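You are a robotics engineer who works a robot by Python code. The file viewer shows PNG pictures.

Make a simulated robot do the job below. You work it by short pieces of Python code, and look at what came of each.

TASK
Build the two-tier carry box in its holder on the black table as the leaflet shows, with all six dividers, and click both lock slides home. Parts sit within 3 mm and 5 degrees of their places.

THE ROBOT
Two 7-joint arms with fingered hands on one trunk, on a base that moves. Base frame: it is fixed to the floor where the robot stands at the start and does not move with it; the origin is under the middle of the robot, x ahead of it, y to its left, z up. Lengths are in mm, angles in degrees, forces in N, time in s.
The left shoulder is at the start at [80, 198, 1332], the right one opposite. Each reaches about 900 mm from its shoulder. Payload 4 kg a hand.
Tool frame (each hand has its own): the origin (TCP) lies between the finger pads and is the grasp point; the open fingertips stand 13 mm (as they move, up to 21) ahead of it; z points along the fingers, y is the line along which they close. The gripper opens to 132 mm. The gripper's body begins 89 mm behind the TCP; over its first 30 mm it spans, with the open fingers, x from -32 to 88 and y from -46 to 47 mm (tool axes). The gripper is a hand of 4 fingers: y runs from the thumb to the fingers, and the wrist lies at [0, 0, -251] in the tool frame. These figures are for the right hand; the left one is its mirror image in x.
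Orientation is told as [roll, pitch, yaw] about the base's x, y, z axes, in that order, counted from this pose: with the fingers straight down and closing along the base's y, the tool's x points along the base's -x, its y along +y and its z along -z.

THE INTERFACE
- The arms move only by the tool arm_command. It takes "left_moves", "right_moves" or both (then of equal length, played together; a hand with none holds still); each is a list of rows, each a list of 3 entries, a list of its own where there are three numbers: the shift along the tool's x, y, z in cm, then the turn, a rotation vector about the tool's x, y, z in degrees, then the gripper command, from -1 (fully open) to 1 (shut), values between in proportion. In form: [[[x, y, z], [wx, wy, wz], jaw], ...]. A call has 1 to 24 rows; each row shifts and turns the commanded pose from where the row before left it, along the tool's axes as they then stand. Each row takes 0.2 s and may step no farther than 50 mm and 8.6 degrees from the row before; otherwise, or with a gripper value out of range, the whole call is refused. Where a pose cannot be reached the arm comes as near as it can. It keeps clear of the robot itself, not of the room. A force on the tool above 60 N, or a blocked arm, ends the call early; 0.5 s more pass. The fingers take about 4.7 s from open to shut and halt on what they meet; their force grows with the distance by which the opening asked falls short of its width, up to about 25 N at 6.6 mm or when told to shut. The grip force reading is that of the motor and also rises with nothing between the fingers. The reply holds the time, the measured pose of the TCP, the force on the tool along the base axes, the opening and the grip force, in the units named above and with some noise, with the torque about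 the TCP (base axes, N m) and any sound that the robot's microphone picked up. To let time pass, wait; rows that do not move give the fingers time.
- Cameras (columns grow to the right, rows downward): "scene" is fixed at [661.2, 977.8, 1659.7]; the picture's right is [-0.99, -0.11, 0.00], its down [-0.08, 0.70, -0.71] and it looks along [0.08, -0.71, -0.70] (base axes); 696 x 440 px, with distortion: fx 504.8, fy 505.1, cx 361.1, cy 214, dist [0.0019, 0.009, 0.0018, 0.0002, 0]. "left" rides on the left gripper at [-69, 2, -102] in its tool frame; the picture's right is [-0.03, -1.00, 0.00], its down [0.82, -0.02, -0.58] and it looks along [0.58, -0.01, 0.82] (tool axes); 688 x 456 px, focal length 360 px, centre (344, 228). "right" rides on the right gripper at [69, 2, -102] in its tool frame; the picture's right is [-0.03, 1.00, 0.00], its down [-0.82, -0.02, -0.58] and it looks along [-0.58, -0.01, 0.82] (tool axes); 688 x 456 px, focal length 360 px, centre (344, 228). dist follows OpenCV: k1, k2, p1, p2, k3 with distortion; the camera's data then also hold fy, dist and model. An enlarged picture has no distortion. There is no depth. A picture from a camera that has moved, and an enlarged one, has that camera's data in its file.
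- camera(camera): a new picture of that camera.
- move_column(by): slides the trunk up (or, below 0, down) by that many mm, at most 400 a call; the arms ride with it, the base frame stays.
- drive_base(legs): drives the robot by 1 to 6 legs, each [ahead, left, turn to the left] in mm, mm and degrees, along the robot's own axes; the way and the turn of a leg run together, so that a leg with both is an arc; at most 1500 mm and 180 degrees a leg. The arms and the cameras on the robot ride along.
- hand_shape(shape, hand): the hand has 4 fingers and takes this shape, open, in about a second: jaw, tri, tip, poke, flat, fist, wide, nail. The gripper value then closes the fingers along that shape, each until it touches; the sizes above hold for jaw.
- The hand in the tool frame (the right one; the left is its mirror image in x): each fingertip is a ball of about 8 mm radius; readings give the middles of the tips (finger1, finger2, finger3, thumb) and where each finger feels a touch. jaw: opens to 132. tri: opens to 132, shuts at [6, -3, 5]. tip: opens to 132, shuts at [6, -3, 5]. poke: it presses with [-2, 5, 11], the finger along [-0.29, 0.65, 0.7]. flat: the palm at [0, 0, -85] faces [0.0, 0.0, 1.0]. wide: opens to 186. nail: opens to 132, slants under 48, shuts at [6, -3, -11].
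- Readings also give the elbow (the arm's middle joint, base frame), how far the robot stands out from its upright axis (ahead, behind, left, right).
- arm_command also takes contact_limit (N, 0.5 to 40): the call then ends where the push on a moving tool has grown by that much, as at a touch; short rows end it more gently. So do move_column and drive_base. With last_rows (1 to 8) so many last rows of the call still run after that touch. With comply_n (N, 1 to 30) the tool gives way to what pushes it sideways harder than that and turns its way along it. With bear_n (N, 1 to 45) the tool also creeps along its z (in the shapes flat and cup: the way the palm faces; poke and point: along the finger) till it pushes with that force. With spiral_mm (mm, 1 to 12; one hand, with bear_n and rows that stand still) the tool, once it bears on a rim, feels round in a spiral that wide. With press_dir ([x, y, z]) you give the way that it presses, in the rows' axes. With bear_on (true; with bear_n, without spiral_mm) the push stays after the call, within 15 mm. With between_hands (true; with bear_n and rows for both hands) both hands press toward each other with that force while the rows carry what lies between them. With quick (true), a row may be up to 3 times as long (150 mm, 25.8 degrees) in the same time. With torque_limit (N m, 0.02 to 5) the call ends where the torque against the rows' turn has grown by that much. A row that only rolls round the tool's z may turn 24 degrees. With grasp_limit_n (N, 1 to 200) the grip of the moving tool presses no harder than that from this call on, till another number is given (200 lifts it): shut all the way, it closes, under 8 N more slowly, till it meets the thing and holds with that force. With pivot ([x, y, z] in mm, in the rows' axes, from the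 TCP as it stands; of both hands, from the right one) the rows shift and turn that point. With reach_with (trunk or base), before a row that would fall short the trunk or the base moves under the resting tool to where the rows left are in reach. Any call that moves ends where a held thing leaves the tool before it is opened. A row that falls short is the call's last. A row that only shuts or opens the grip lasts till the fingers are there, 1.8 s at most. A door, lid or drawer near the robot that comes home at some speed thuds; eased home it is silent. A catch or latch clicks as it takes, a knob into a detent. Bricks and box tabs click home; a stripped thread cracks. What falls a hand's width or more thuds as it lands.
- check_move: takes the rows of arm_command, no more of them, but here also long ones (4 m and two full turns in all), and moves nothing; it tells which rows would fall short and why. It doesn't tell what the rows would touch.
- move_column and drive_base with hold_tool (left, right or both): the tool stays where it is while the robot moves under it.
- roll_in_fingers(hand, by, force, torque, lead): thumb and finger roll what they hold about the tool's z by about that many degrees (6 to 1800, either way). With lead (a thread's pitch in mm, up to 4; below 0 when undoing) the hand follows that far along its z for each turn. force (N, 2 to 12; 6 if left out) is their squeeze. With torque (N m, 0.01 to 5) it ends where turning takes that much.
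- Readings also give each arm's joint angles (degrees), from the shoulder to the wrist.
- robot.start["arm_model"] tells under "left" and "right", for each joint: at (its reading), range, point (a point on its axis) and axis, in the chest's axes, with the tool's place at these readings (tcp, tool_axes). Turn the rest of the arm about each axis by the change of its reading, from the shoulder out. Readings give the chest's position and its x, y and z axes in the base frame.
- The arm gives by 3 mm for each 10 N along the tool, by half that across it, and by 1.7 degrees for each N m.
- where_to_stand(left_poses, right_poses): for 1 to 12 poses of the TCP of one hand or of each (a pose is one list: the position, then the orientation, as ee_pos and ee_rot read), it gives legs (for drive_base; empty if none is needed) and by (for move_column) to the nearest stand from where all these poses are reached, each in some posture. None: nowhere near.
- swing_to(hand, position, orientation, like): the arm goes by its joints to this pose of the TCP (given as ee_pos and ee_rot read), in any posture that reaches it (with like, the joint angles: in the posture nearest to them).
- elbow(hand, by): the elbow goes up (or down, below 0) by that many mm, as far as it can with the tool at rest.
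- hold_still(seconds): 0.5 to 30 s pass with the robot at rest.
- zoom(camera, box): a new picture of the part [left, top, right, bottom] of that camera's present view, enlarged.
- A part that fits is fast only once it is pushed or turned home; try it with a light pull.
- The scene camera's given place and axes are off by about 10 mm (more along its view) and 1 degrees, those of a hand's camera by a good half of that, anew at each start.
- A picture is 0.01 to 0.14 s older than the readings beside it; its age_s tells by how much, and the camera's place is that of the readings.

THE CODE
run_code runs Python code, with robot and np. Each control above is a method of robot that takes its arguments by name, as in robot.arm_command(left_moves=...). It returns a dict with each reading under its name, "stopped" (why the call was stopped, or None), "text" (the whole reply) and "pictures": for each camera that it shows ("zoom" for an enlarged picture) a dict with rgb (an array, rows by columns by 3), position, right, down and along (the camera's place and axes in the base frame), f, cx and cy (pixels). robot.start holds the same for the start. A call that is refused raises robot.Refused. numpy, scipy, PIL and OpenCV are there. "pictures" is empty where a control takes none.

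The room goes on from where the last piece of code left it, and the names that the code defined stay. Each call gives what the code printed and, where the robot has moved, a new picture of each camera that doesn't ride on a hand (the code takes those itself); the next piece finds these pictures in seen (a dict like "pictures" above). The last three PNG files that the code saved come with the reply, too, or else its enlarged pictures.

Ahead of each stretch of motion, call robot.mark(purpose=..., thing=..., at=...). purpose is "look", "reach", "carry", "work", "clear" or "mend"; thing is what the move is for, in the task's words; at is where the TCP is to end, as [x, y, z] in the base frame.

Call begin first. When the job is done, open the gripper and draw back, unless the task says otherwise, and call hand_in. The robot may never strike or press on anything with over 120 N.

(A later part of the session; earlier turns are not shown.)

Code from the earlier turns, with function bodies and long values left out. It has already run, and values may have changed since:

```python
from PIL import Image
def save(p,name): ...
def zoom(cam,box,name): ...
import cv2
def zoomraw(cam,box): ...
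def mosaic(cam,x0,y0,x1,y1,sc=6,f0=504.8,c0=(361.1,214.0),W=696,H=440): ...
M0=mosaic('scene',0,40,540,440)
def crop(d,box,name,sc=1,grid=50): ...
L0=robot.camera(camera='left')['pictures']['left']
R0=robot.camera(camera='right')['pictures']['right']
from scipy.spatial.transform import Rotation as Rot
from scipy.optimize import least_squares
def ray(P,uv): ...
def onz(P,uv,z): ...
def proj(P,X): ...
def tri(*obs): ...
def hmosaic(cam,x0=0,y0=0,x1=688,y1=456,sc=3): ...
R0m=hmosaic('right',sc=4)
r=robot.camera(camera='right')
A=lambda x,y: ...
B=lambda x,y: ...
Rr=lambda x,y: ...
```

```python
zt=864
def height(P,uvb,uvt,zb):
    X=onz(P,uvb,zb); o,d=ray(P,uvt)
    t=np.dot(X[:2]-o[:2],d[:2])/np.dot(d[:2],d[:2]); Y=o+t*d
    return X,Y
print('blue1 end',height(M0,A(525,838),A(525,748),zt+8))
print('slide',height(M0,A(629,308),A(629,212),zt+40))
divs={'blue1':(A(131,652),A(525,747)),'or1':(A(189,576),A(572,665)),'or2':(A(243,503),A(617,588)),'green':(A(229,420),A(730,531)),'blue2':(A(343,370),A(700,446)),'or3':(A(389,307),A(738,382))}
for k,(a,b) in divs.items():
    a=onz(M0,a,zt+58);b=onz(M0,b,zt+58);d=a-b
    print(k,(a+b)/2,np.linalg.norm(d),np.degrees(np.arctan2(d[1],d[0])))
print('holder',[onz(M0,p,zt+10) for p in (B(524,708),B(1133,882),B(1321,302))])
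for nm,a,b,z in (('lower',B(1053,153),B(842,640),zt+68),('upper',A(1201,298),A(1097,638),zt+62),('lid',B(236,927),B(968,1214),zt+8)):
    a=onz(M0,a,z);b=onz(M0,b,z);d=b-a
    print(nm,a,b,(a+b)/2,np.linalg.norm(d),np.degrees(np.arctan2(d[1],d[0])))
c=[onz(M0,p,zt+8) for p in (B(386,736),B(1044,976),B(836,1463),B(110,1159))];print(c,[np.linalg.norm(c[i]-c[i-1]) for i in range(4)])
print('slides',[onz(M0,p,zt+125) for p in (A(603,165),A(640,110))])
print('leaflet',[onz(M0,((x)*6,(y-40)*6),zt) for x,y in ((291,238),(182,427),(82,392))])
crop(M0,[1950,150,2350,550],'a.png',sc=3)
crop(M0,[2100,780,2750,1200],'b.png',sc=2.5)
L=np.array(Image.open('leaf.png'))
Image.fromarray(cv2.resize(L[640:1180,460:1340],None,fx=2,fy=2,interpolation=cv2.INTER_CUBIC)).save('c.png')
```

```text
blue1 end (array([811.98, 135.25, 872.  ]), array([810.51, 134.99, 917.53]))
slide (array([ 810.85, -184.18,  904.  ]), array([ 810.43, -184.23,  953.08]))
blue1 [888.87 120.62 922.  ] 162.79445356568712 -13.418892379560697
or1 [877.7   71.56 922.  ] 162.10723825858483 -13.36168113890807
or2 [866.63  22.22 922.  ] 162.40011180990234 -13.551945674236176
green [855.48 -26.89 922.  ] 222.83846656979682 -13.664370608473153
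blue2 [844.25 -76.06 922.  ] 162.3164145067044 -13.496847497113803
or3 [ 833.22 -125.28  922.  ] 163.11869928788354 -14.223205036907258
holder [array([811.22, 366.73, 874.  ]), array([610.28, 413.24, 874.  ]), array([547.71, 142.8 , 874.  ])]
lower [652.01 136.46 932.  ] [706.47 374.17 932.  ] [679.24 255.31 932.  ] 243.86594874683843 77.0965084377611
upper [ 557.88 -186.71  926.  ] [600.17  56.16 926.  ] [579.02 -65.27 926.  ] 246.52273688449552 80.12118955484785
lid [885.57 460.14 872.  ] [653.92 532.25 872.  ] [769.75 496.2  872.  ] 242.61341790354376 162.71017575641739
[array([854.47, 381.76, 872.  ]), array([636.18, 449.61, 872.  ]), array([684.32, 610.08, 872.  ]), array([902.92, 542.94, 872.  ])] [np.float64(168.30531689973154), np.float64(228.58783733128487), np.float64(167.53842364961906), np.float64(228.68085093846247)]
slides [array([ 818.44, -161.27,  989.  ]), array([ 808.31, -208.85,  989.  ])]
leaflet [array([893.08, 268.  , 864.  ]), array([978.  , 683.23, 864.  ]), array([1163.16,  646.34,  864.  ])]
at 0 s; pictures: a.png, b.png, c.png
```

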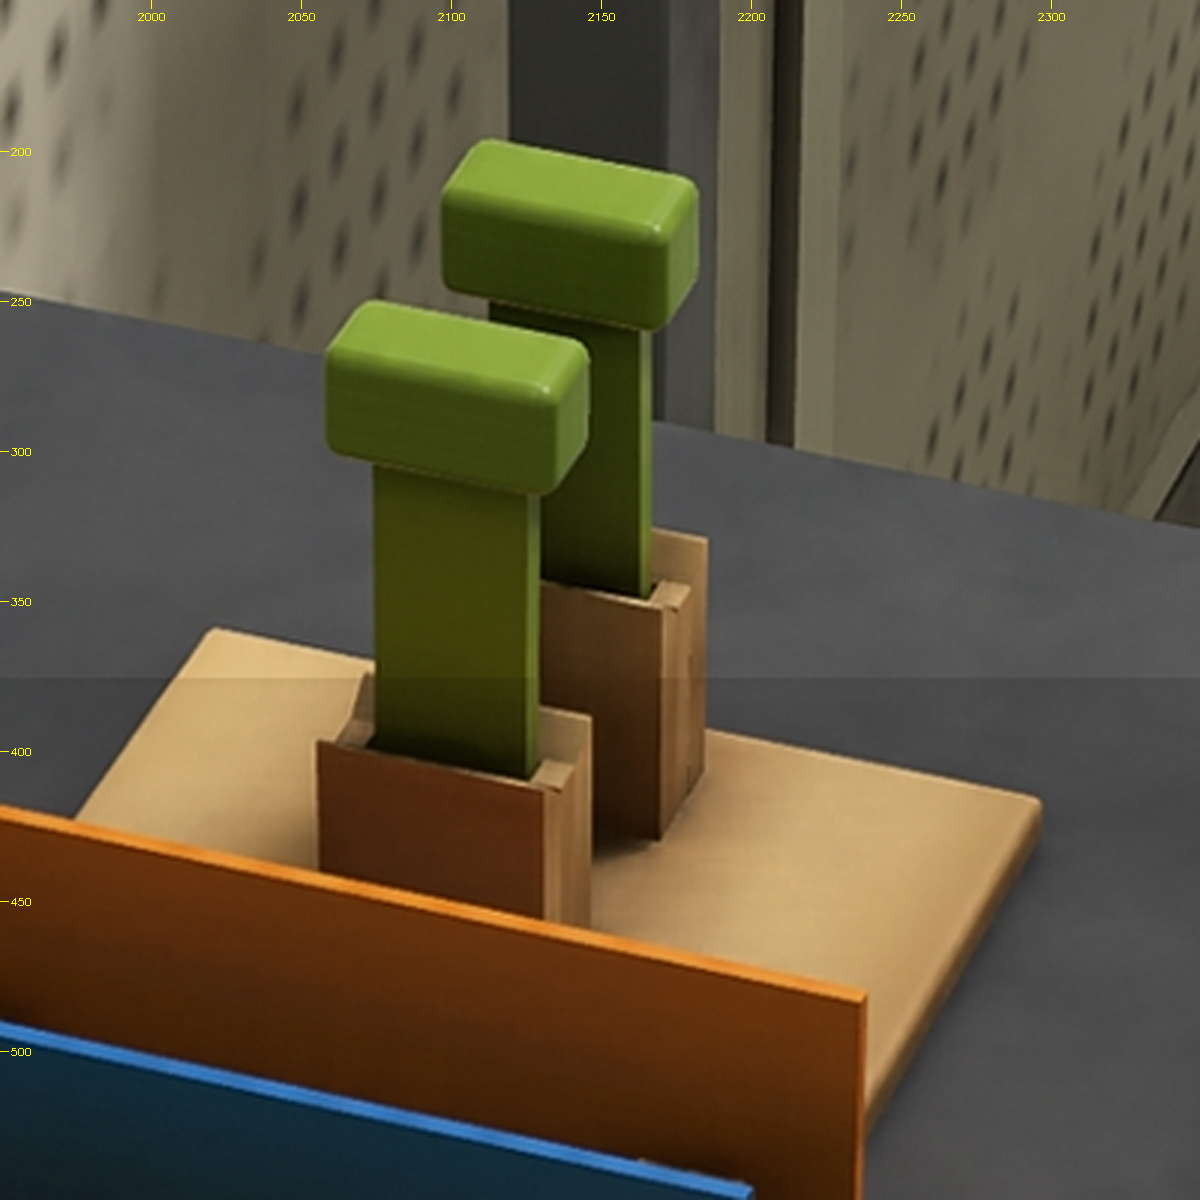

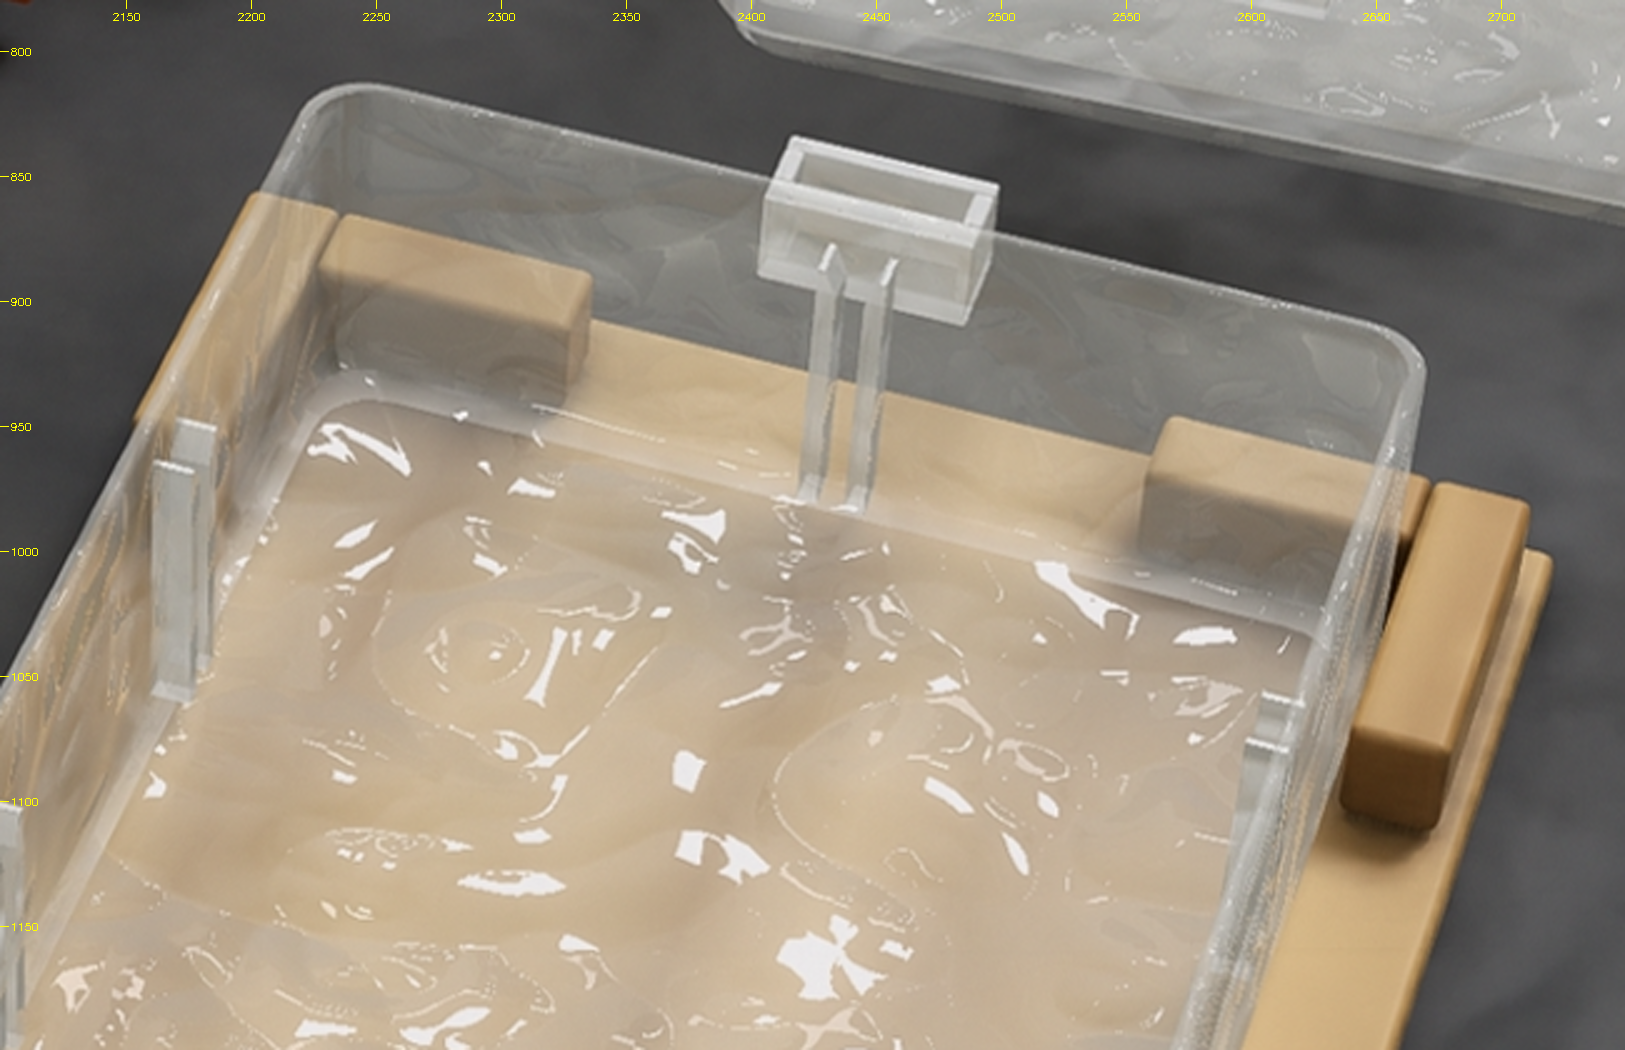

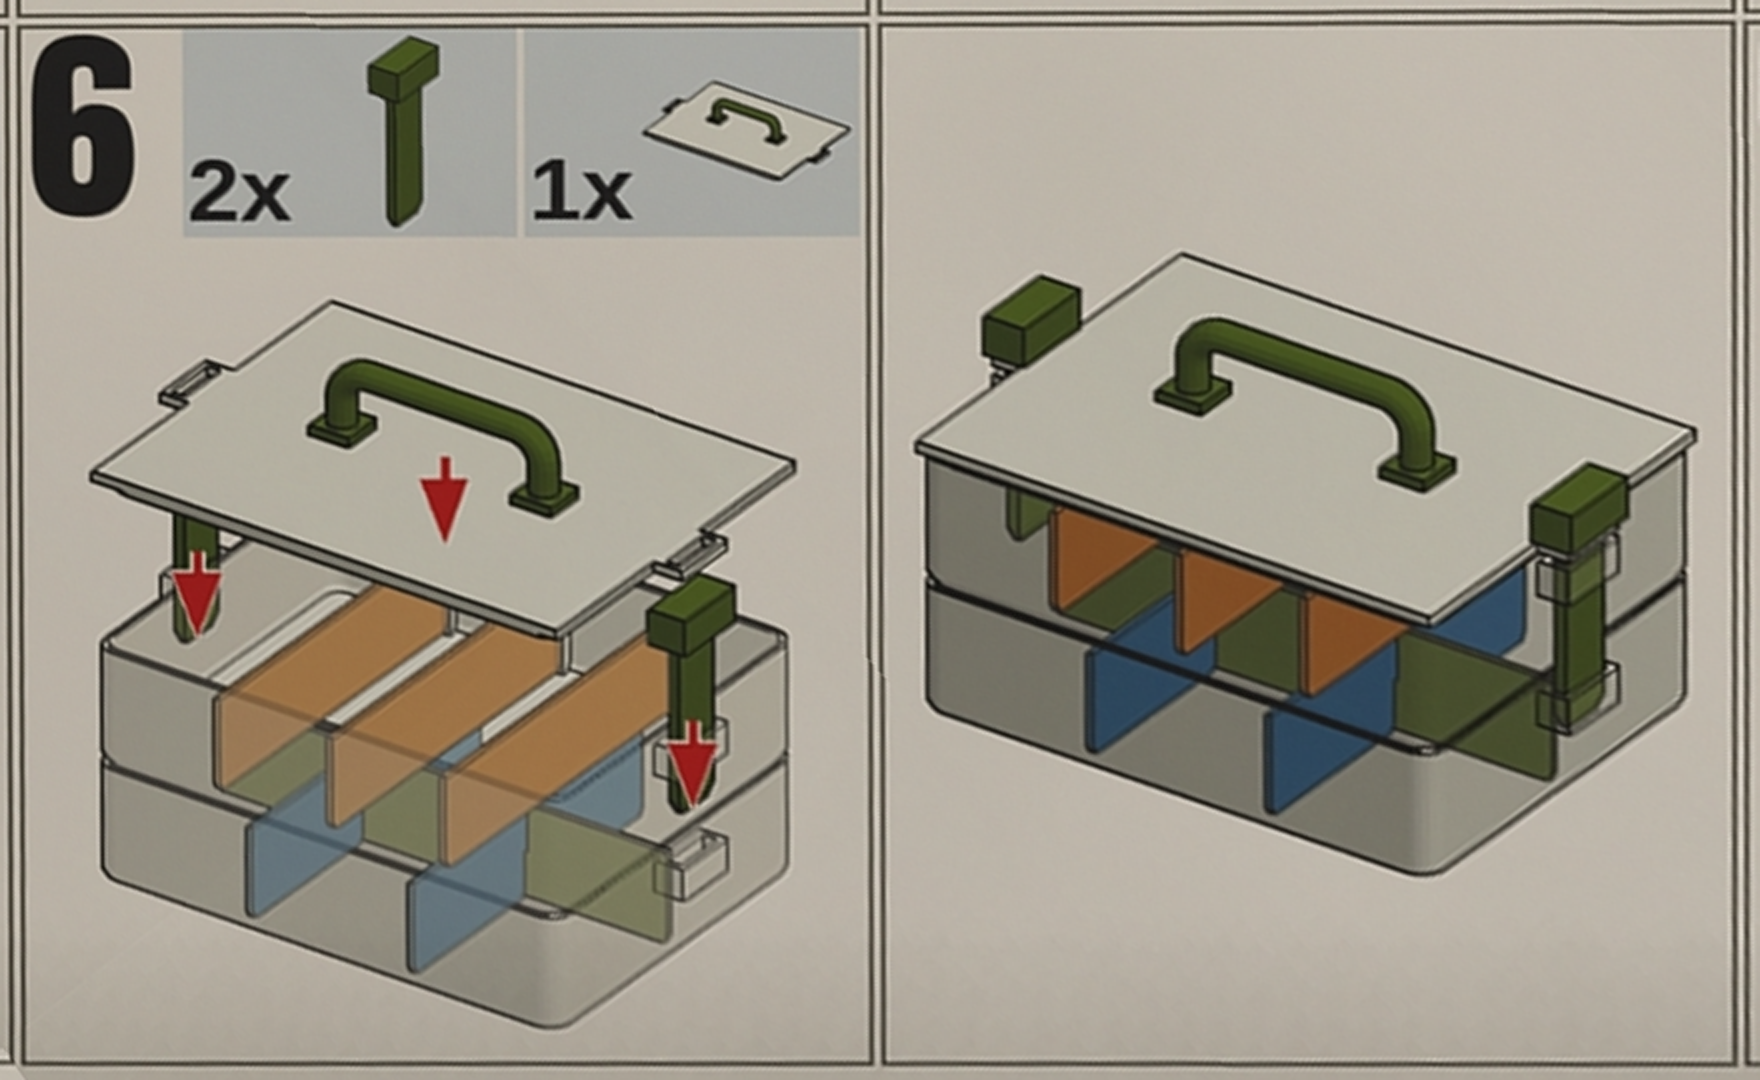

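```python
AM=robot.start['arm_model']
R0t=np.diag([-1.,1,-1])
def rpy2R(r): return Rot.from_euler('xyz',r,degrees=True).as_matrix()@R0t
def R2rpy(R): return Rot.from_matrix(R@R0t.T).as_euler('xyz',degrees=True)
def fk(h,q,pts=False):
    m=AM[h];R=np.eye(3);t=np.zeros(3);P=[]
    for i in range(7):
        a=np.array(m['axis'][i]);a/=np.linalg.norm(a);p=np.array(m['point'][i])
        P.append(R@p+t)
        Ri=Rot.from_rotvec(a*np.radians(q[i]-m['at'][i])).as_matrix()
        t=R@(p-Ri@p)+t;R=R@Ri
    out=(R@np.array(m['tcp'])+t,R@np.array(m['tool_axes']).T)
    return out+(P,) if pts else out
def ik(h,p,R,q0=None):
    m=AM[h];lo,hi=np.array(m['range']).T
    q0=np.clip(m['at'] if q0 is None else q0,lo+.5,hi-.5)
    def f(q):
        a,b=fk(h,q);return np.r_[a-p,300*Rot.from_matrix(b@R.T).as_rotvec(),0.005*(q-q0)]
    s=least_squares(f,q0,bounds=(lo,hi));return s.x,np.linalg.norm(s.fun[:6])
for bu,bv,cz in ((220,280,1410),(250,300,1410),(220,300,1360)):
    print('---',bu,bv,cz)
    for nm,h,u,v,z,yaw in (('blue1','right',838,322,915,0),('or3','right',838,70,915,0),('slide','right',838,-40,980,0),('slideup','right',838,-40,1120,0),('hold','right',602,404,915,0),('hold90','right',602,404,915,90),('hold-90','right',602,404,915,-90),('sl far','right',602,526,1120,0),('sl near','right',602,282,1120,0),('tray','right',578,70,915,90),('tray','right',578,70,1030,-90),('trayR','right',578,-44,915,0),('trayL','left',578,184,915,180),('trayL2','left',602,518,1020,180),('lid','left',635,660,900,180),('lid2','left',602,404,1060,90),('lidR','right',635,660,900,0)):
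        q0=np.array(AM[h]['at']); 
        if h=='left': q0[6]=20
        q,e=ik(h,np.array([u-bu,v-bv,z-cz]),rpy2R([0,0,yaw]),q0);print(nm,h,q.round(),round(e,1))
print(robot.where_to_stand(right_poses=[[889,121,915,0,0,-13],[833,-125,915,0,0,-13],[808,-220,980,0,0,-13],[679,255,915,0,0,77],[706,374,1120,0,0,-13],[579,-65,915,0,0,80]])['text'])
```

```text
--- 220 280 1410
blue1 right [-24.  52.   5.  25. 150.  98.  84.] 0.0
or3 right [  1.  26.  28.  37. 143. 112.  52.] 0.0
slide right [ 13.  29.  33.  37. 137. 124.  34.] 0.0
slideup right [ 13.  32.  48.  35. 115. 154.  12.] 0.0
hold right [-47.  -2.  45.  57. 136. 126.  92.] 0.0
hold90 right [-47.  -5.  53.  50. 138. 122.   5.] 0.0
hold-90 right [-47.  25. -12.  97. 126. 141. 172.] 1.8
sl far right [-56.  28.  49.  41. 106. 164.  71.] 0.0
sl near right [-33. -32.  95.  58. 106. 164.  49.] 27.0
tray right [  3. -51.  75.  73. 139. 120. -43.] 0.0
tray right [  3. -47.  78.  88. 106. 164. 103.] 0.0
trayR right [ 24. -39.  65.  75. 136. 125.  21.] 0.0
trayL left [-46. -12.  52.  62. 135. 127.  91.] 0.0
trayL2 left [  8. -45.  82.  76. 117. 151.  20.] 0.0
lid left [ 29. -21.  60.  58. 139. 121.  20.] 0.0
lid2 left [-14. -48.  95.  69. 112. 157. -54.] 0.0
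lidR right [-60.  68. -12.  19. 157.  81. 127.] 55.4
--- 250 300 1410
blue1 right [-23.  33.  23.  35. 145. 109.  78.] 0.0
or3 right [  4.  16.  36.  42. 141. 117.  47.] 0.0
slide right [ 16.  20.  40.  41. 134. 128.  29.] 0.0
slideup right [ 16.  24.  58.  35. 111. 158.   6.] 0.0
hold right [-48. -11.  49.  64. 134. 128.  92.] 0.0
hold90 right [-48. -15.  58.  56. 137. 124.   5.] 0.0
hold-90 right [-48.   8.  10.  92. 124. 143. 172.] 0.0
sl far right [-57.  16.  66.  37. 106. 164.  73.] 0.0
sl near right [-33. -44.  95.  72. 106. 164.  49.] 34.8
tray right [  7. -58.  75.  78. 140. 118. -47.] 0.0
tray right [  7. -53.  76.  95. 106. 164.  98.] 0.0
trayR right [ 31. -44.  67.  77. 136. 125.  16.] 0.0
trayL left [-52. -13.  52.  64. 134. 128.  96.] 0.0
trayL2 left [  4. -52.  82.  85. 117. 152.  22.] 0.0
lid left [ 28. -30.  64.  64. 138. 121.  20.] 0.0
lid2 left [-19. -55.  95.  76. 112. 158. -50.] 0.0
lidR right [-61.  67. -12.  19. 156.  84. 127.] 31.5
--- 220 300 1360
blue1 right [-22.  41.  20.  32. 142. 114.  74.] 0.0
or3 right [  3.  25.  35.  40. 137. 123.  44.] 0.0
slide right [ 15.  30.  37.  38. 131. 134.  26.] 0.0
slideup right [ 15.  37.  53.  27. 108. 161.   3.] 0.0
hold right [-45.  -6.  51.  64. 126. 140.  81.] 0.0
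hold90 right [-45. -11.  63.  53. 131. 133.  -4.] 0.0
hold-90 right [-45.   0.  37.  75. 120. 148. 164.] 0.0
sl far right [-54.  25.  70.  23. 106. 164.  70.] 0.0
sl near right [-31. -36.  95.  67. 106. 164.  46.] 66.5
tray right [  7. -55.  84.  73. 134. 129. -53.] 0.0
tray right [  7. -57.  95.  81. 106. 164.  99.] 8.0
trayR right [ 28. -40.  73.  75. 128. 137.  11.] 0.0
trayL left [-48.  -8.  53.  64. 126. 140.  84.] 0.0
trayL2 left [  4. -49.  95.  73. 106. 164.  12.] 0.3
lid left [ 26. -25.  68.  62. 132. 132.  16.] 0.0
lid2 left [-17. -47.  95.  74. 106. 164. -57.] 28.6
lidR right [-59.  72. -12.  19. 154.  90. 123.] 28.8
legs: [[225.0, 150.0, 0.0], [0.0, 0.0, 30.0]]
by: 0.0
at 0 s; pictures: scene
```

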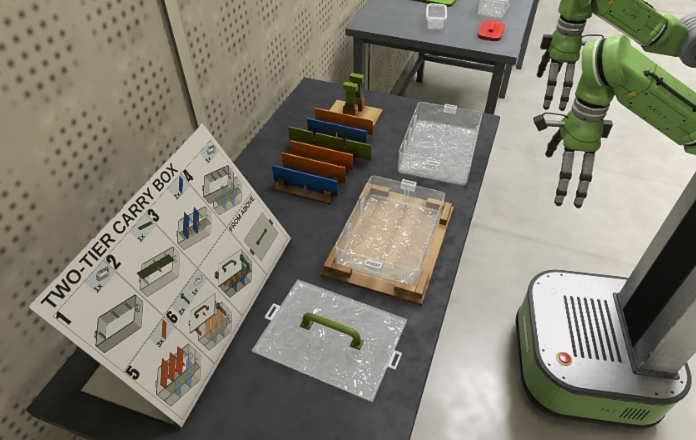

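```python
zoom('scene',[480,70,696,220],'a.png')
zoom('scene',[400,240,696,440],'b.png')
Image.fromarray(cv2.resize(R0m['rgb'],None,fx=.5,fy=.5,interpolation=cv2.INTER_AREA)[::-1,::-1]).save('c.png')
```

```text
at 0 s; pictures: a.png, b.png, c.png
```

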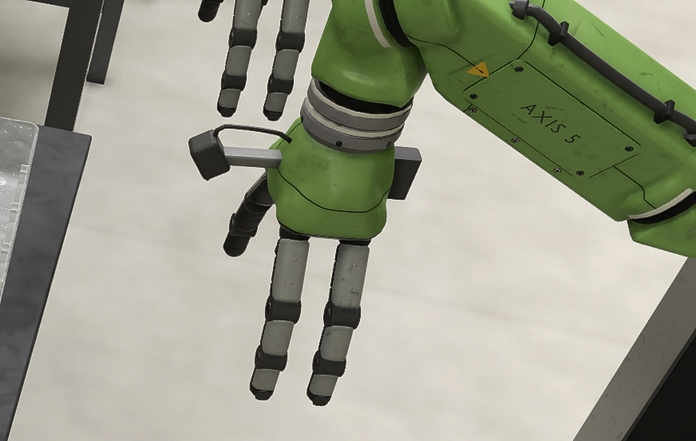

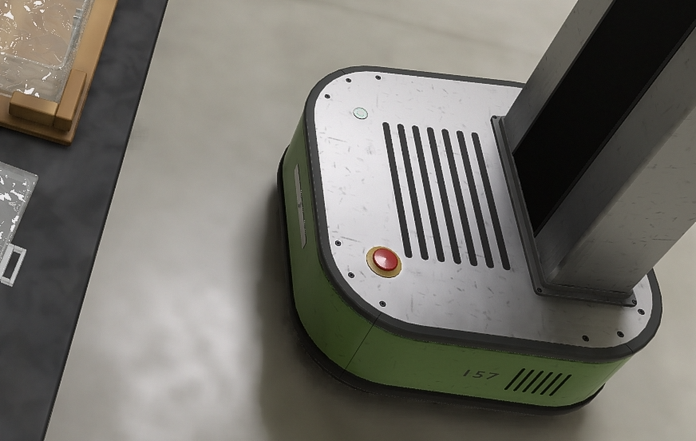

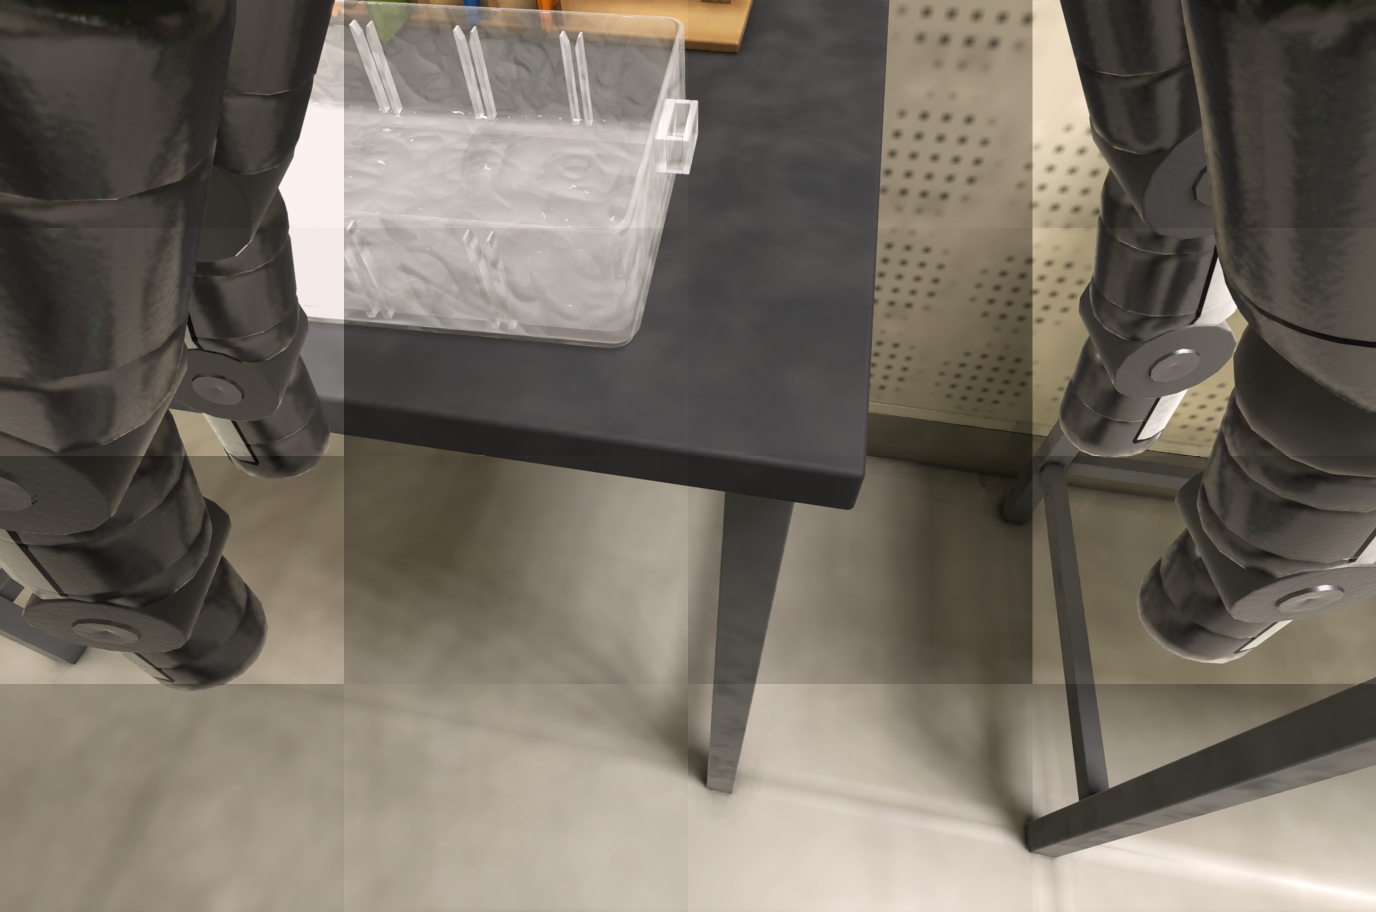

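```python
TH=-13.3
Rt=Rot.from_euler('z',TH,degrees=True).as_matrix()
def T2B(p): return Rt@np.asarray(p,float)
def B2T(p): return Rt.T@np.asarray(p,float)
for nm,u,v,z in (('blue1',838,322,912),('sl near',602,282,1100),('sl far',602,526,990),('slide',838,-40,975)):
    print(nm,ik('right',np.array([u-245,v-295,z-1427]),rpy2R([0,0,0])))
KEYS=['time','stopped']
def show(r,hs=('left','right')):
    print('t',r['time'],'stopped',r['stopped'],'base',r['robot x, y, heading'],'chest',r['chest position'])
    for h in hs:
        print(h,'T',B2T(r[h+'_ee_pos']),'rot',r[h+'_ee_rot'],'F',r[h+'_force'],'M',r[h+'_wrist_torque'],'open',r[h+'_opening'],'gf',r[h+'_finger_force'],'q',r[h+'_joint angles'])
    ex={k:v for k,v in r.items() if k not in robot.start}
    if ex: print(ex)
tb=T2B([245,295,0])
robot.mark(purpose='reach',thing='green long divider (stand at the table)',at=list(T2B([245+341,295-183,1082])))
r1=robot.move_column(by=95); show(r1)
R1m=hmosaic('right',sc=3)
r2=robot.drive_base(legs=[[float(tb[0]),float(tb[1]),TH]]); show(r2)
R2m=hmosaic('right',sc=3); L2m=hmosaic('left',sc=3)
crop(R1m,[0,0,2064,1368],'a.png',grid=100);crop(R2m,[0,0,2064,1368],'b.png',grid=100);crop(L2m,[0,0,2064,1368],'c.png',grid=100)
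```

```text
blue1 (array([-23.6 ,  37.67,  16.35,  31.11, 147.96, 102.79,  81.53]), np.float64(0.004018357449172548))
sl near (array([-33.57, -41.09,  95.  ,  64.91, 105.73, 164.  ,  49.28]), np.float64(6.390764911661981))
sl far (array([-57.04,  16.68,  38.15,  49.76, 131.65, 132.1 ,  98.66]), np.float64(0.0017497643714586444))
slide (array([ 14.99,  21.88,  36.88,  39.99, 137.62, 122.53,  32.64]), np.float64(0.0018540981609339153))
t 1.7 stopped None base [0.8, 2.7, -0.1] chest [2.1, 0.7, 1423.7]
left T [ 312.87  227.89 1080.9 ] rot [0.0, 0.0, -0.1] F [-0.1, 0.5, 0.4] M [0.01, 0.01, 0.01] open 131.7 gf 0.1 q [-9.5, -56.9, 96.1, 78.1, 108.3, 161.2, -152.2]
right T [ 375.57  -99.98 1081.7 ] rot [0.0, 0.1, 0.0] F [1.1, 0.2, 0.2] M [0.05, 0.0, 0.03] open 131.8 gf 0.0 q [-3.0, -61.4, 94.6, 84.5, 106.7, 163.0, 19.7]
t 4.7 stopped None base [332.1, 189.7, -13.4] chest [332.6, 193.3, 1424.8]
left T [ 636.37  413.8  1080.6 ] rot [0.0, 0.2, -13.2] F [-0.1, 0.0, 0.9] M [-0.01, 0.01, -0.01] open 131.7 gf 0.1 q [-9.6, -56.7, 96.1, 78.0, 108.3, 161.3, -152.1]
right T [ 619.36   81.06 1082.2 ] rot [0.0, 0.1, -13.2] F [-0.1, 0.2, -0.5] M [-0.01, -0.02, 0.03] open 131.8 gf 0.0 q [-3.0, -61.4, 94.7, 84.5, 106.7, 163.0, 19.7]
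at 5 s; pictures: scene
```

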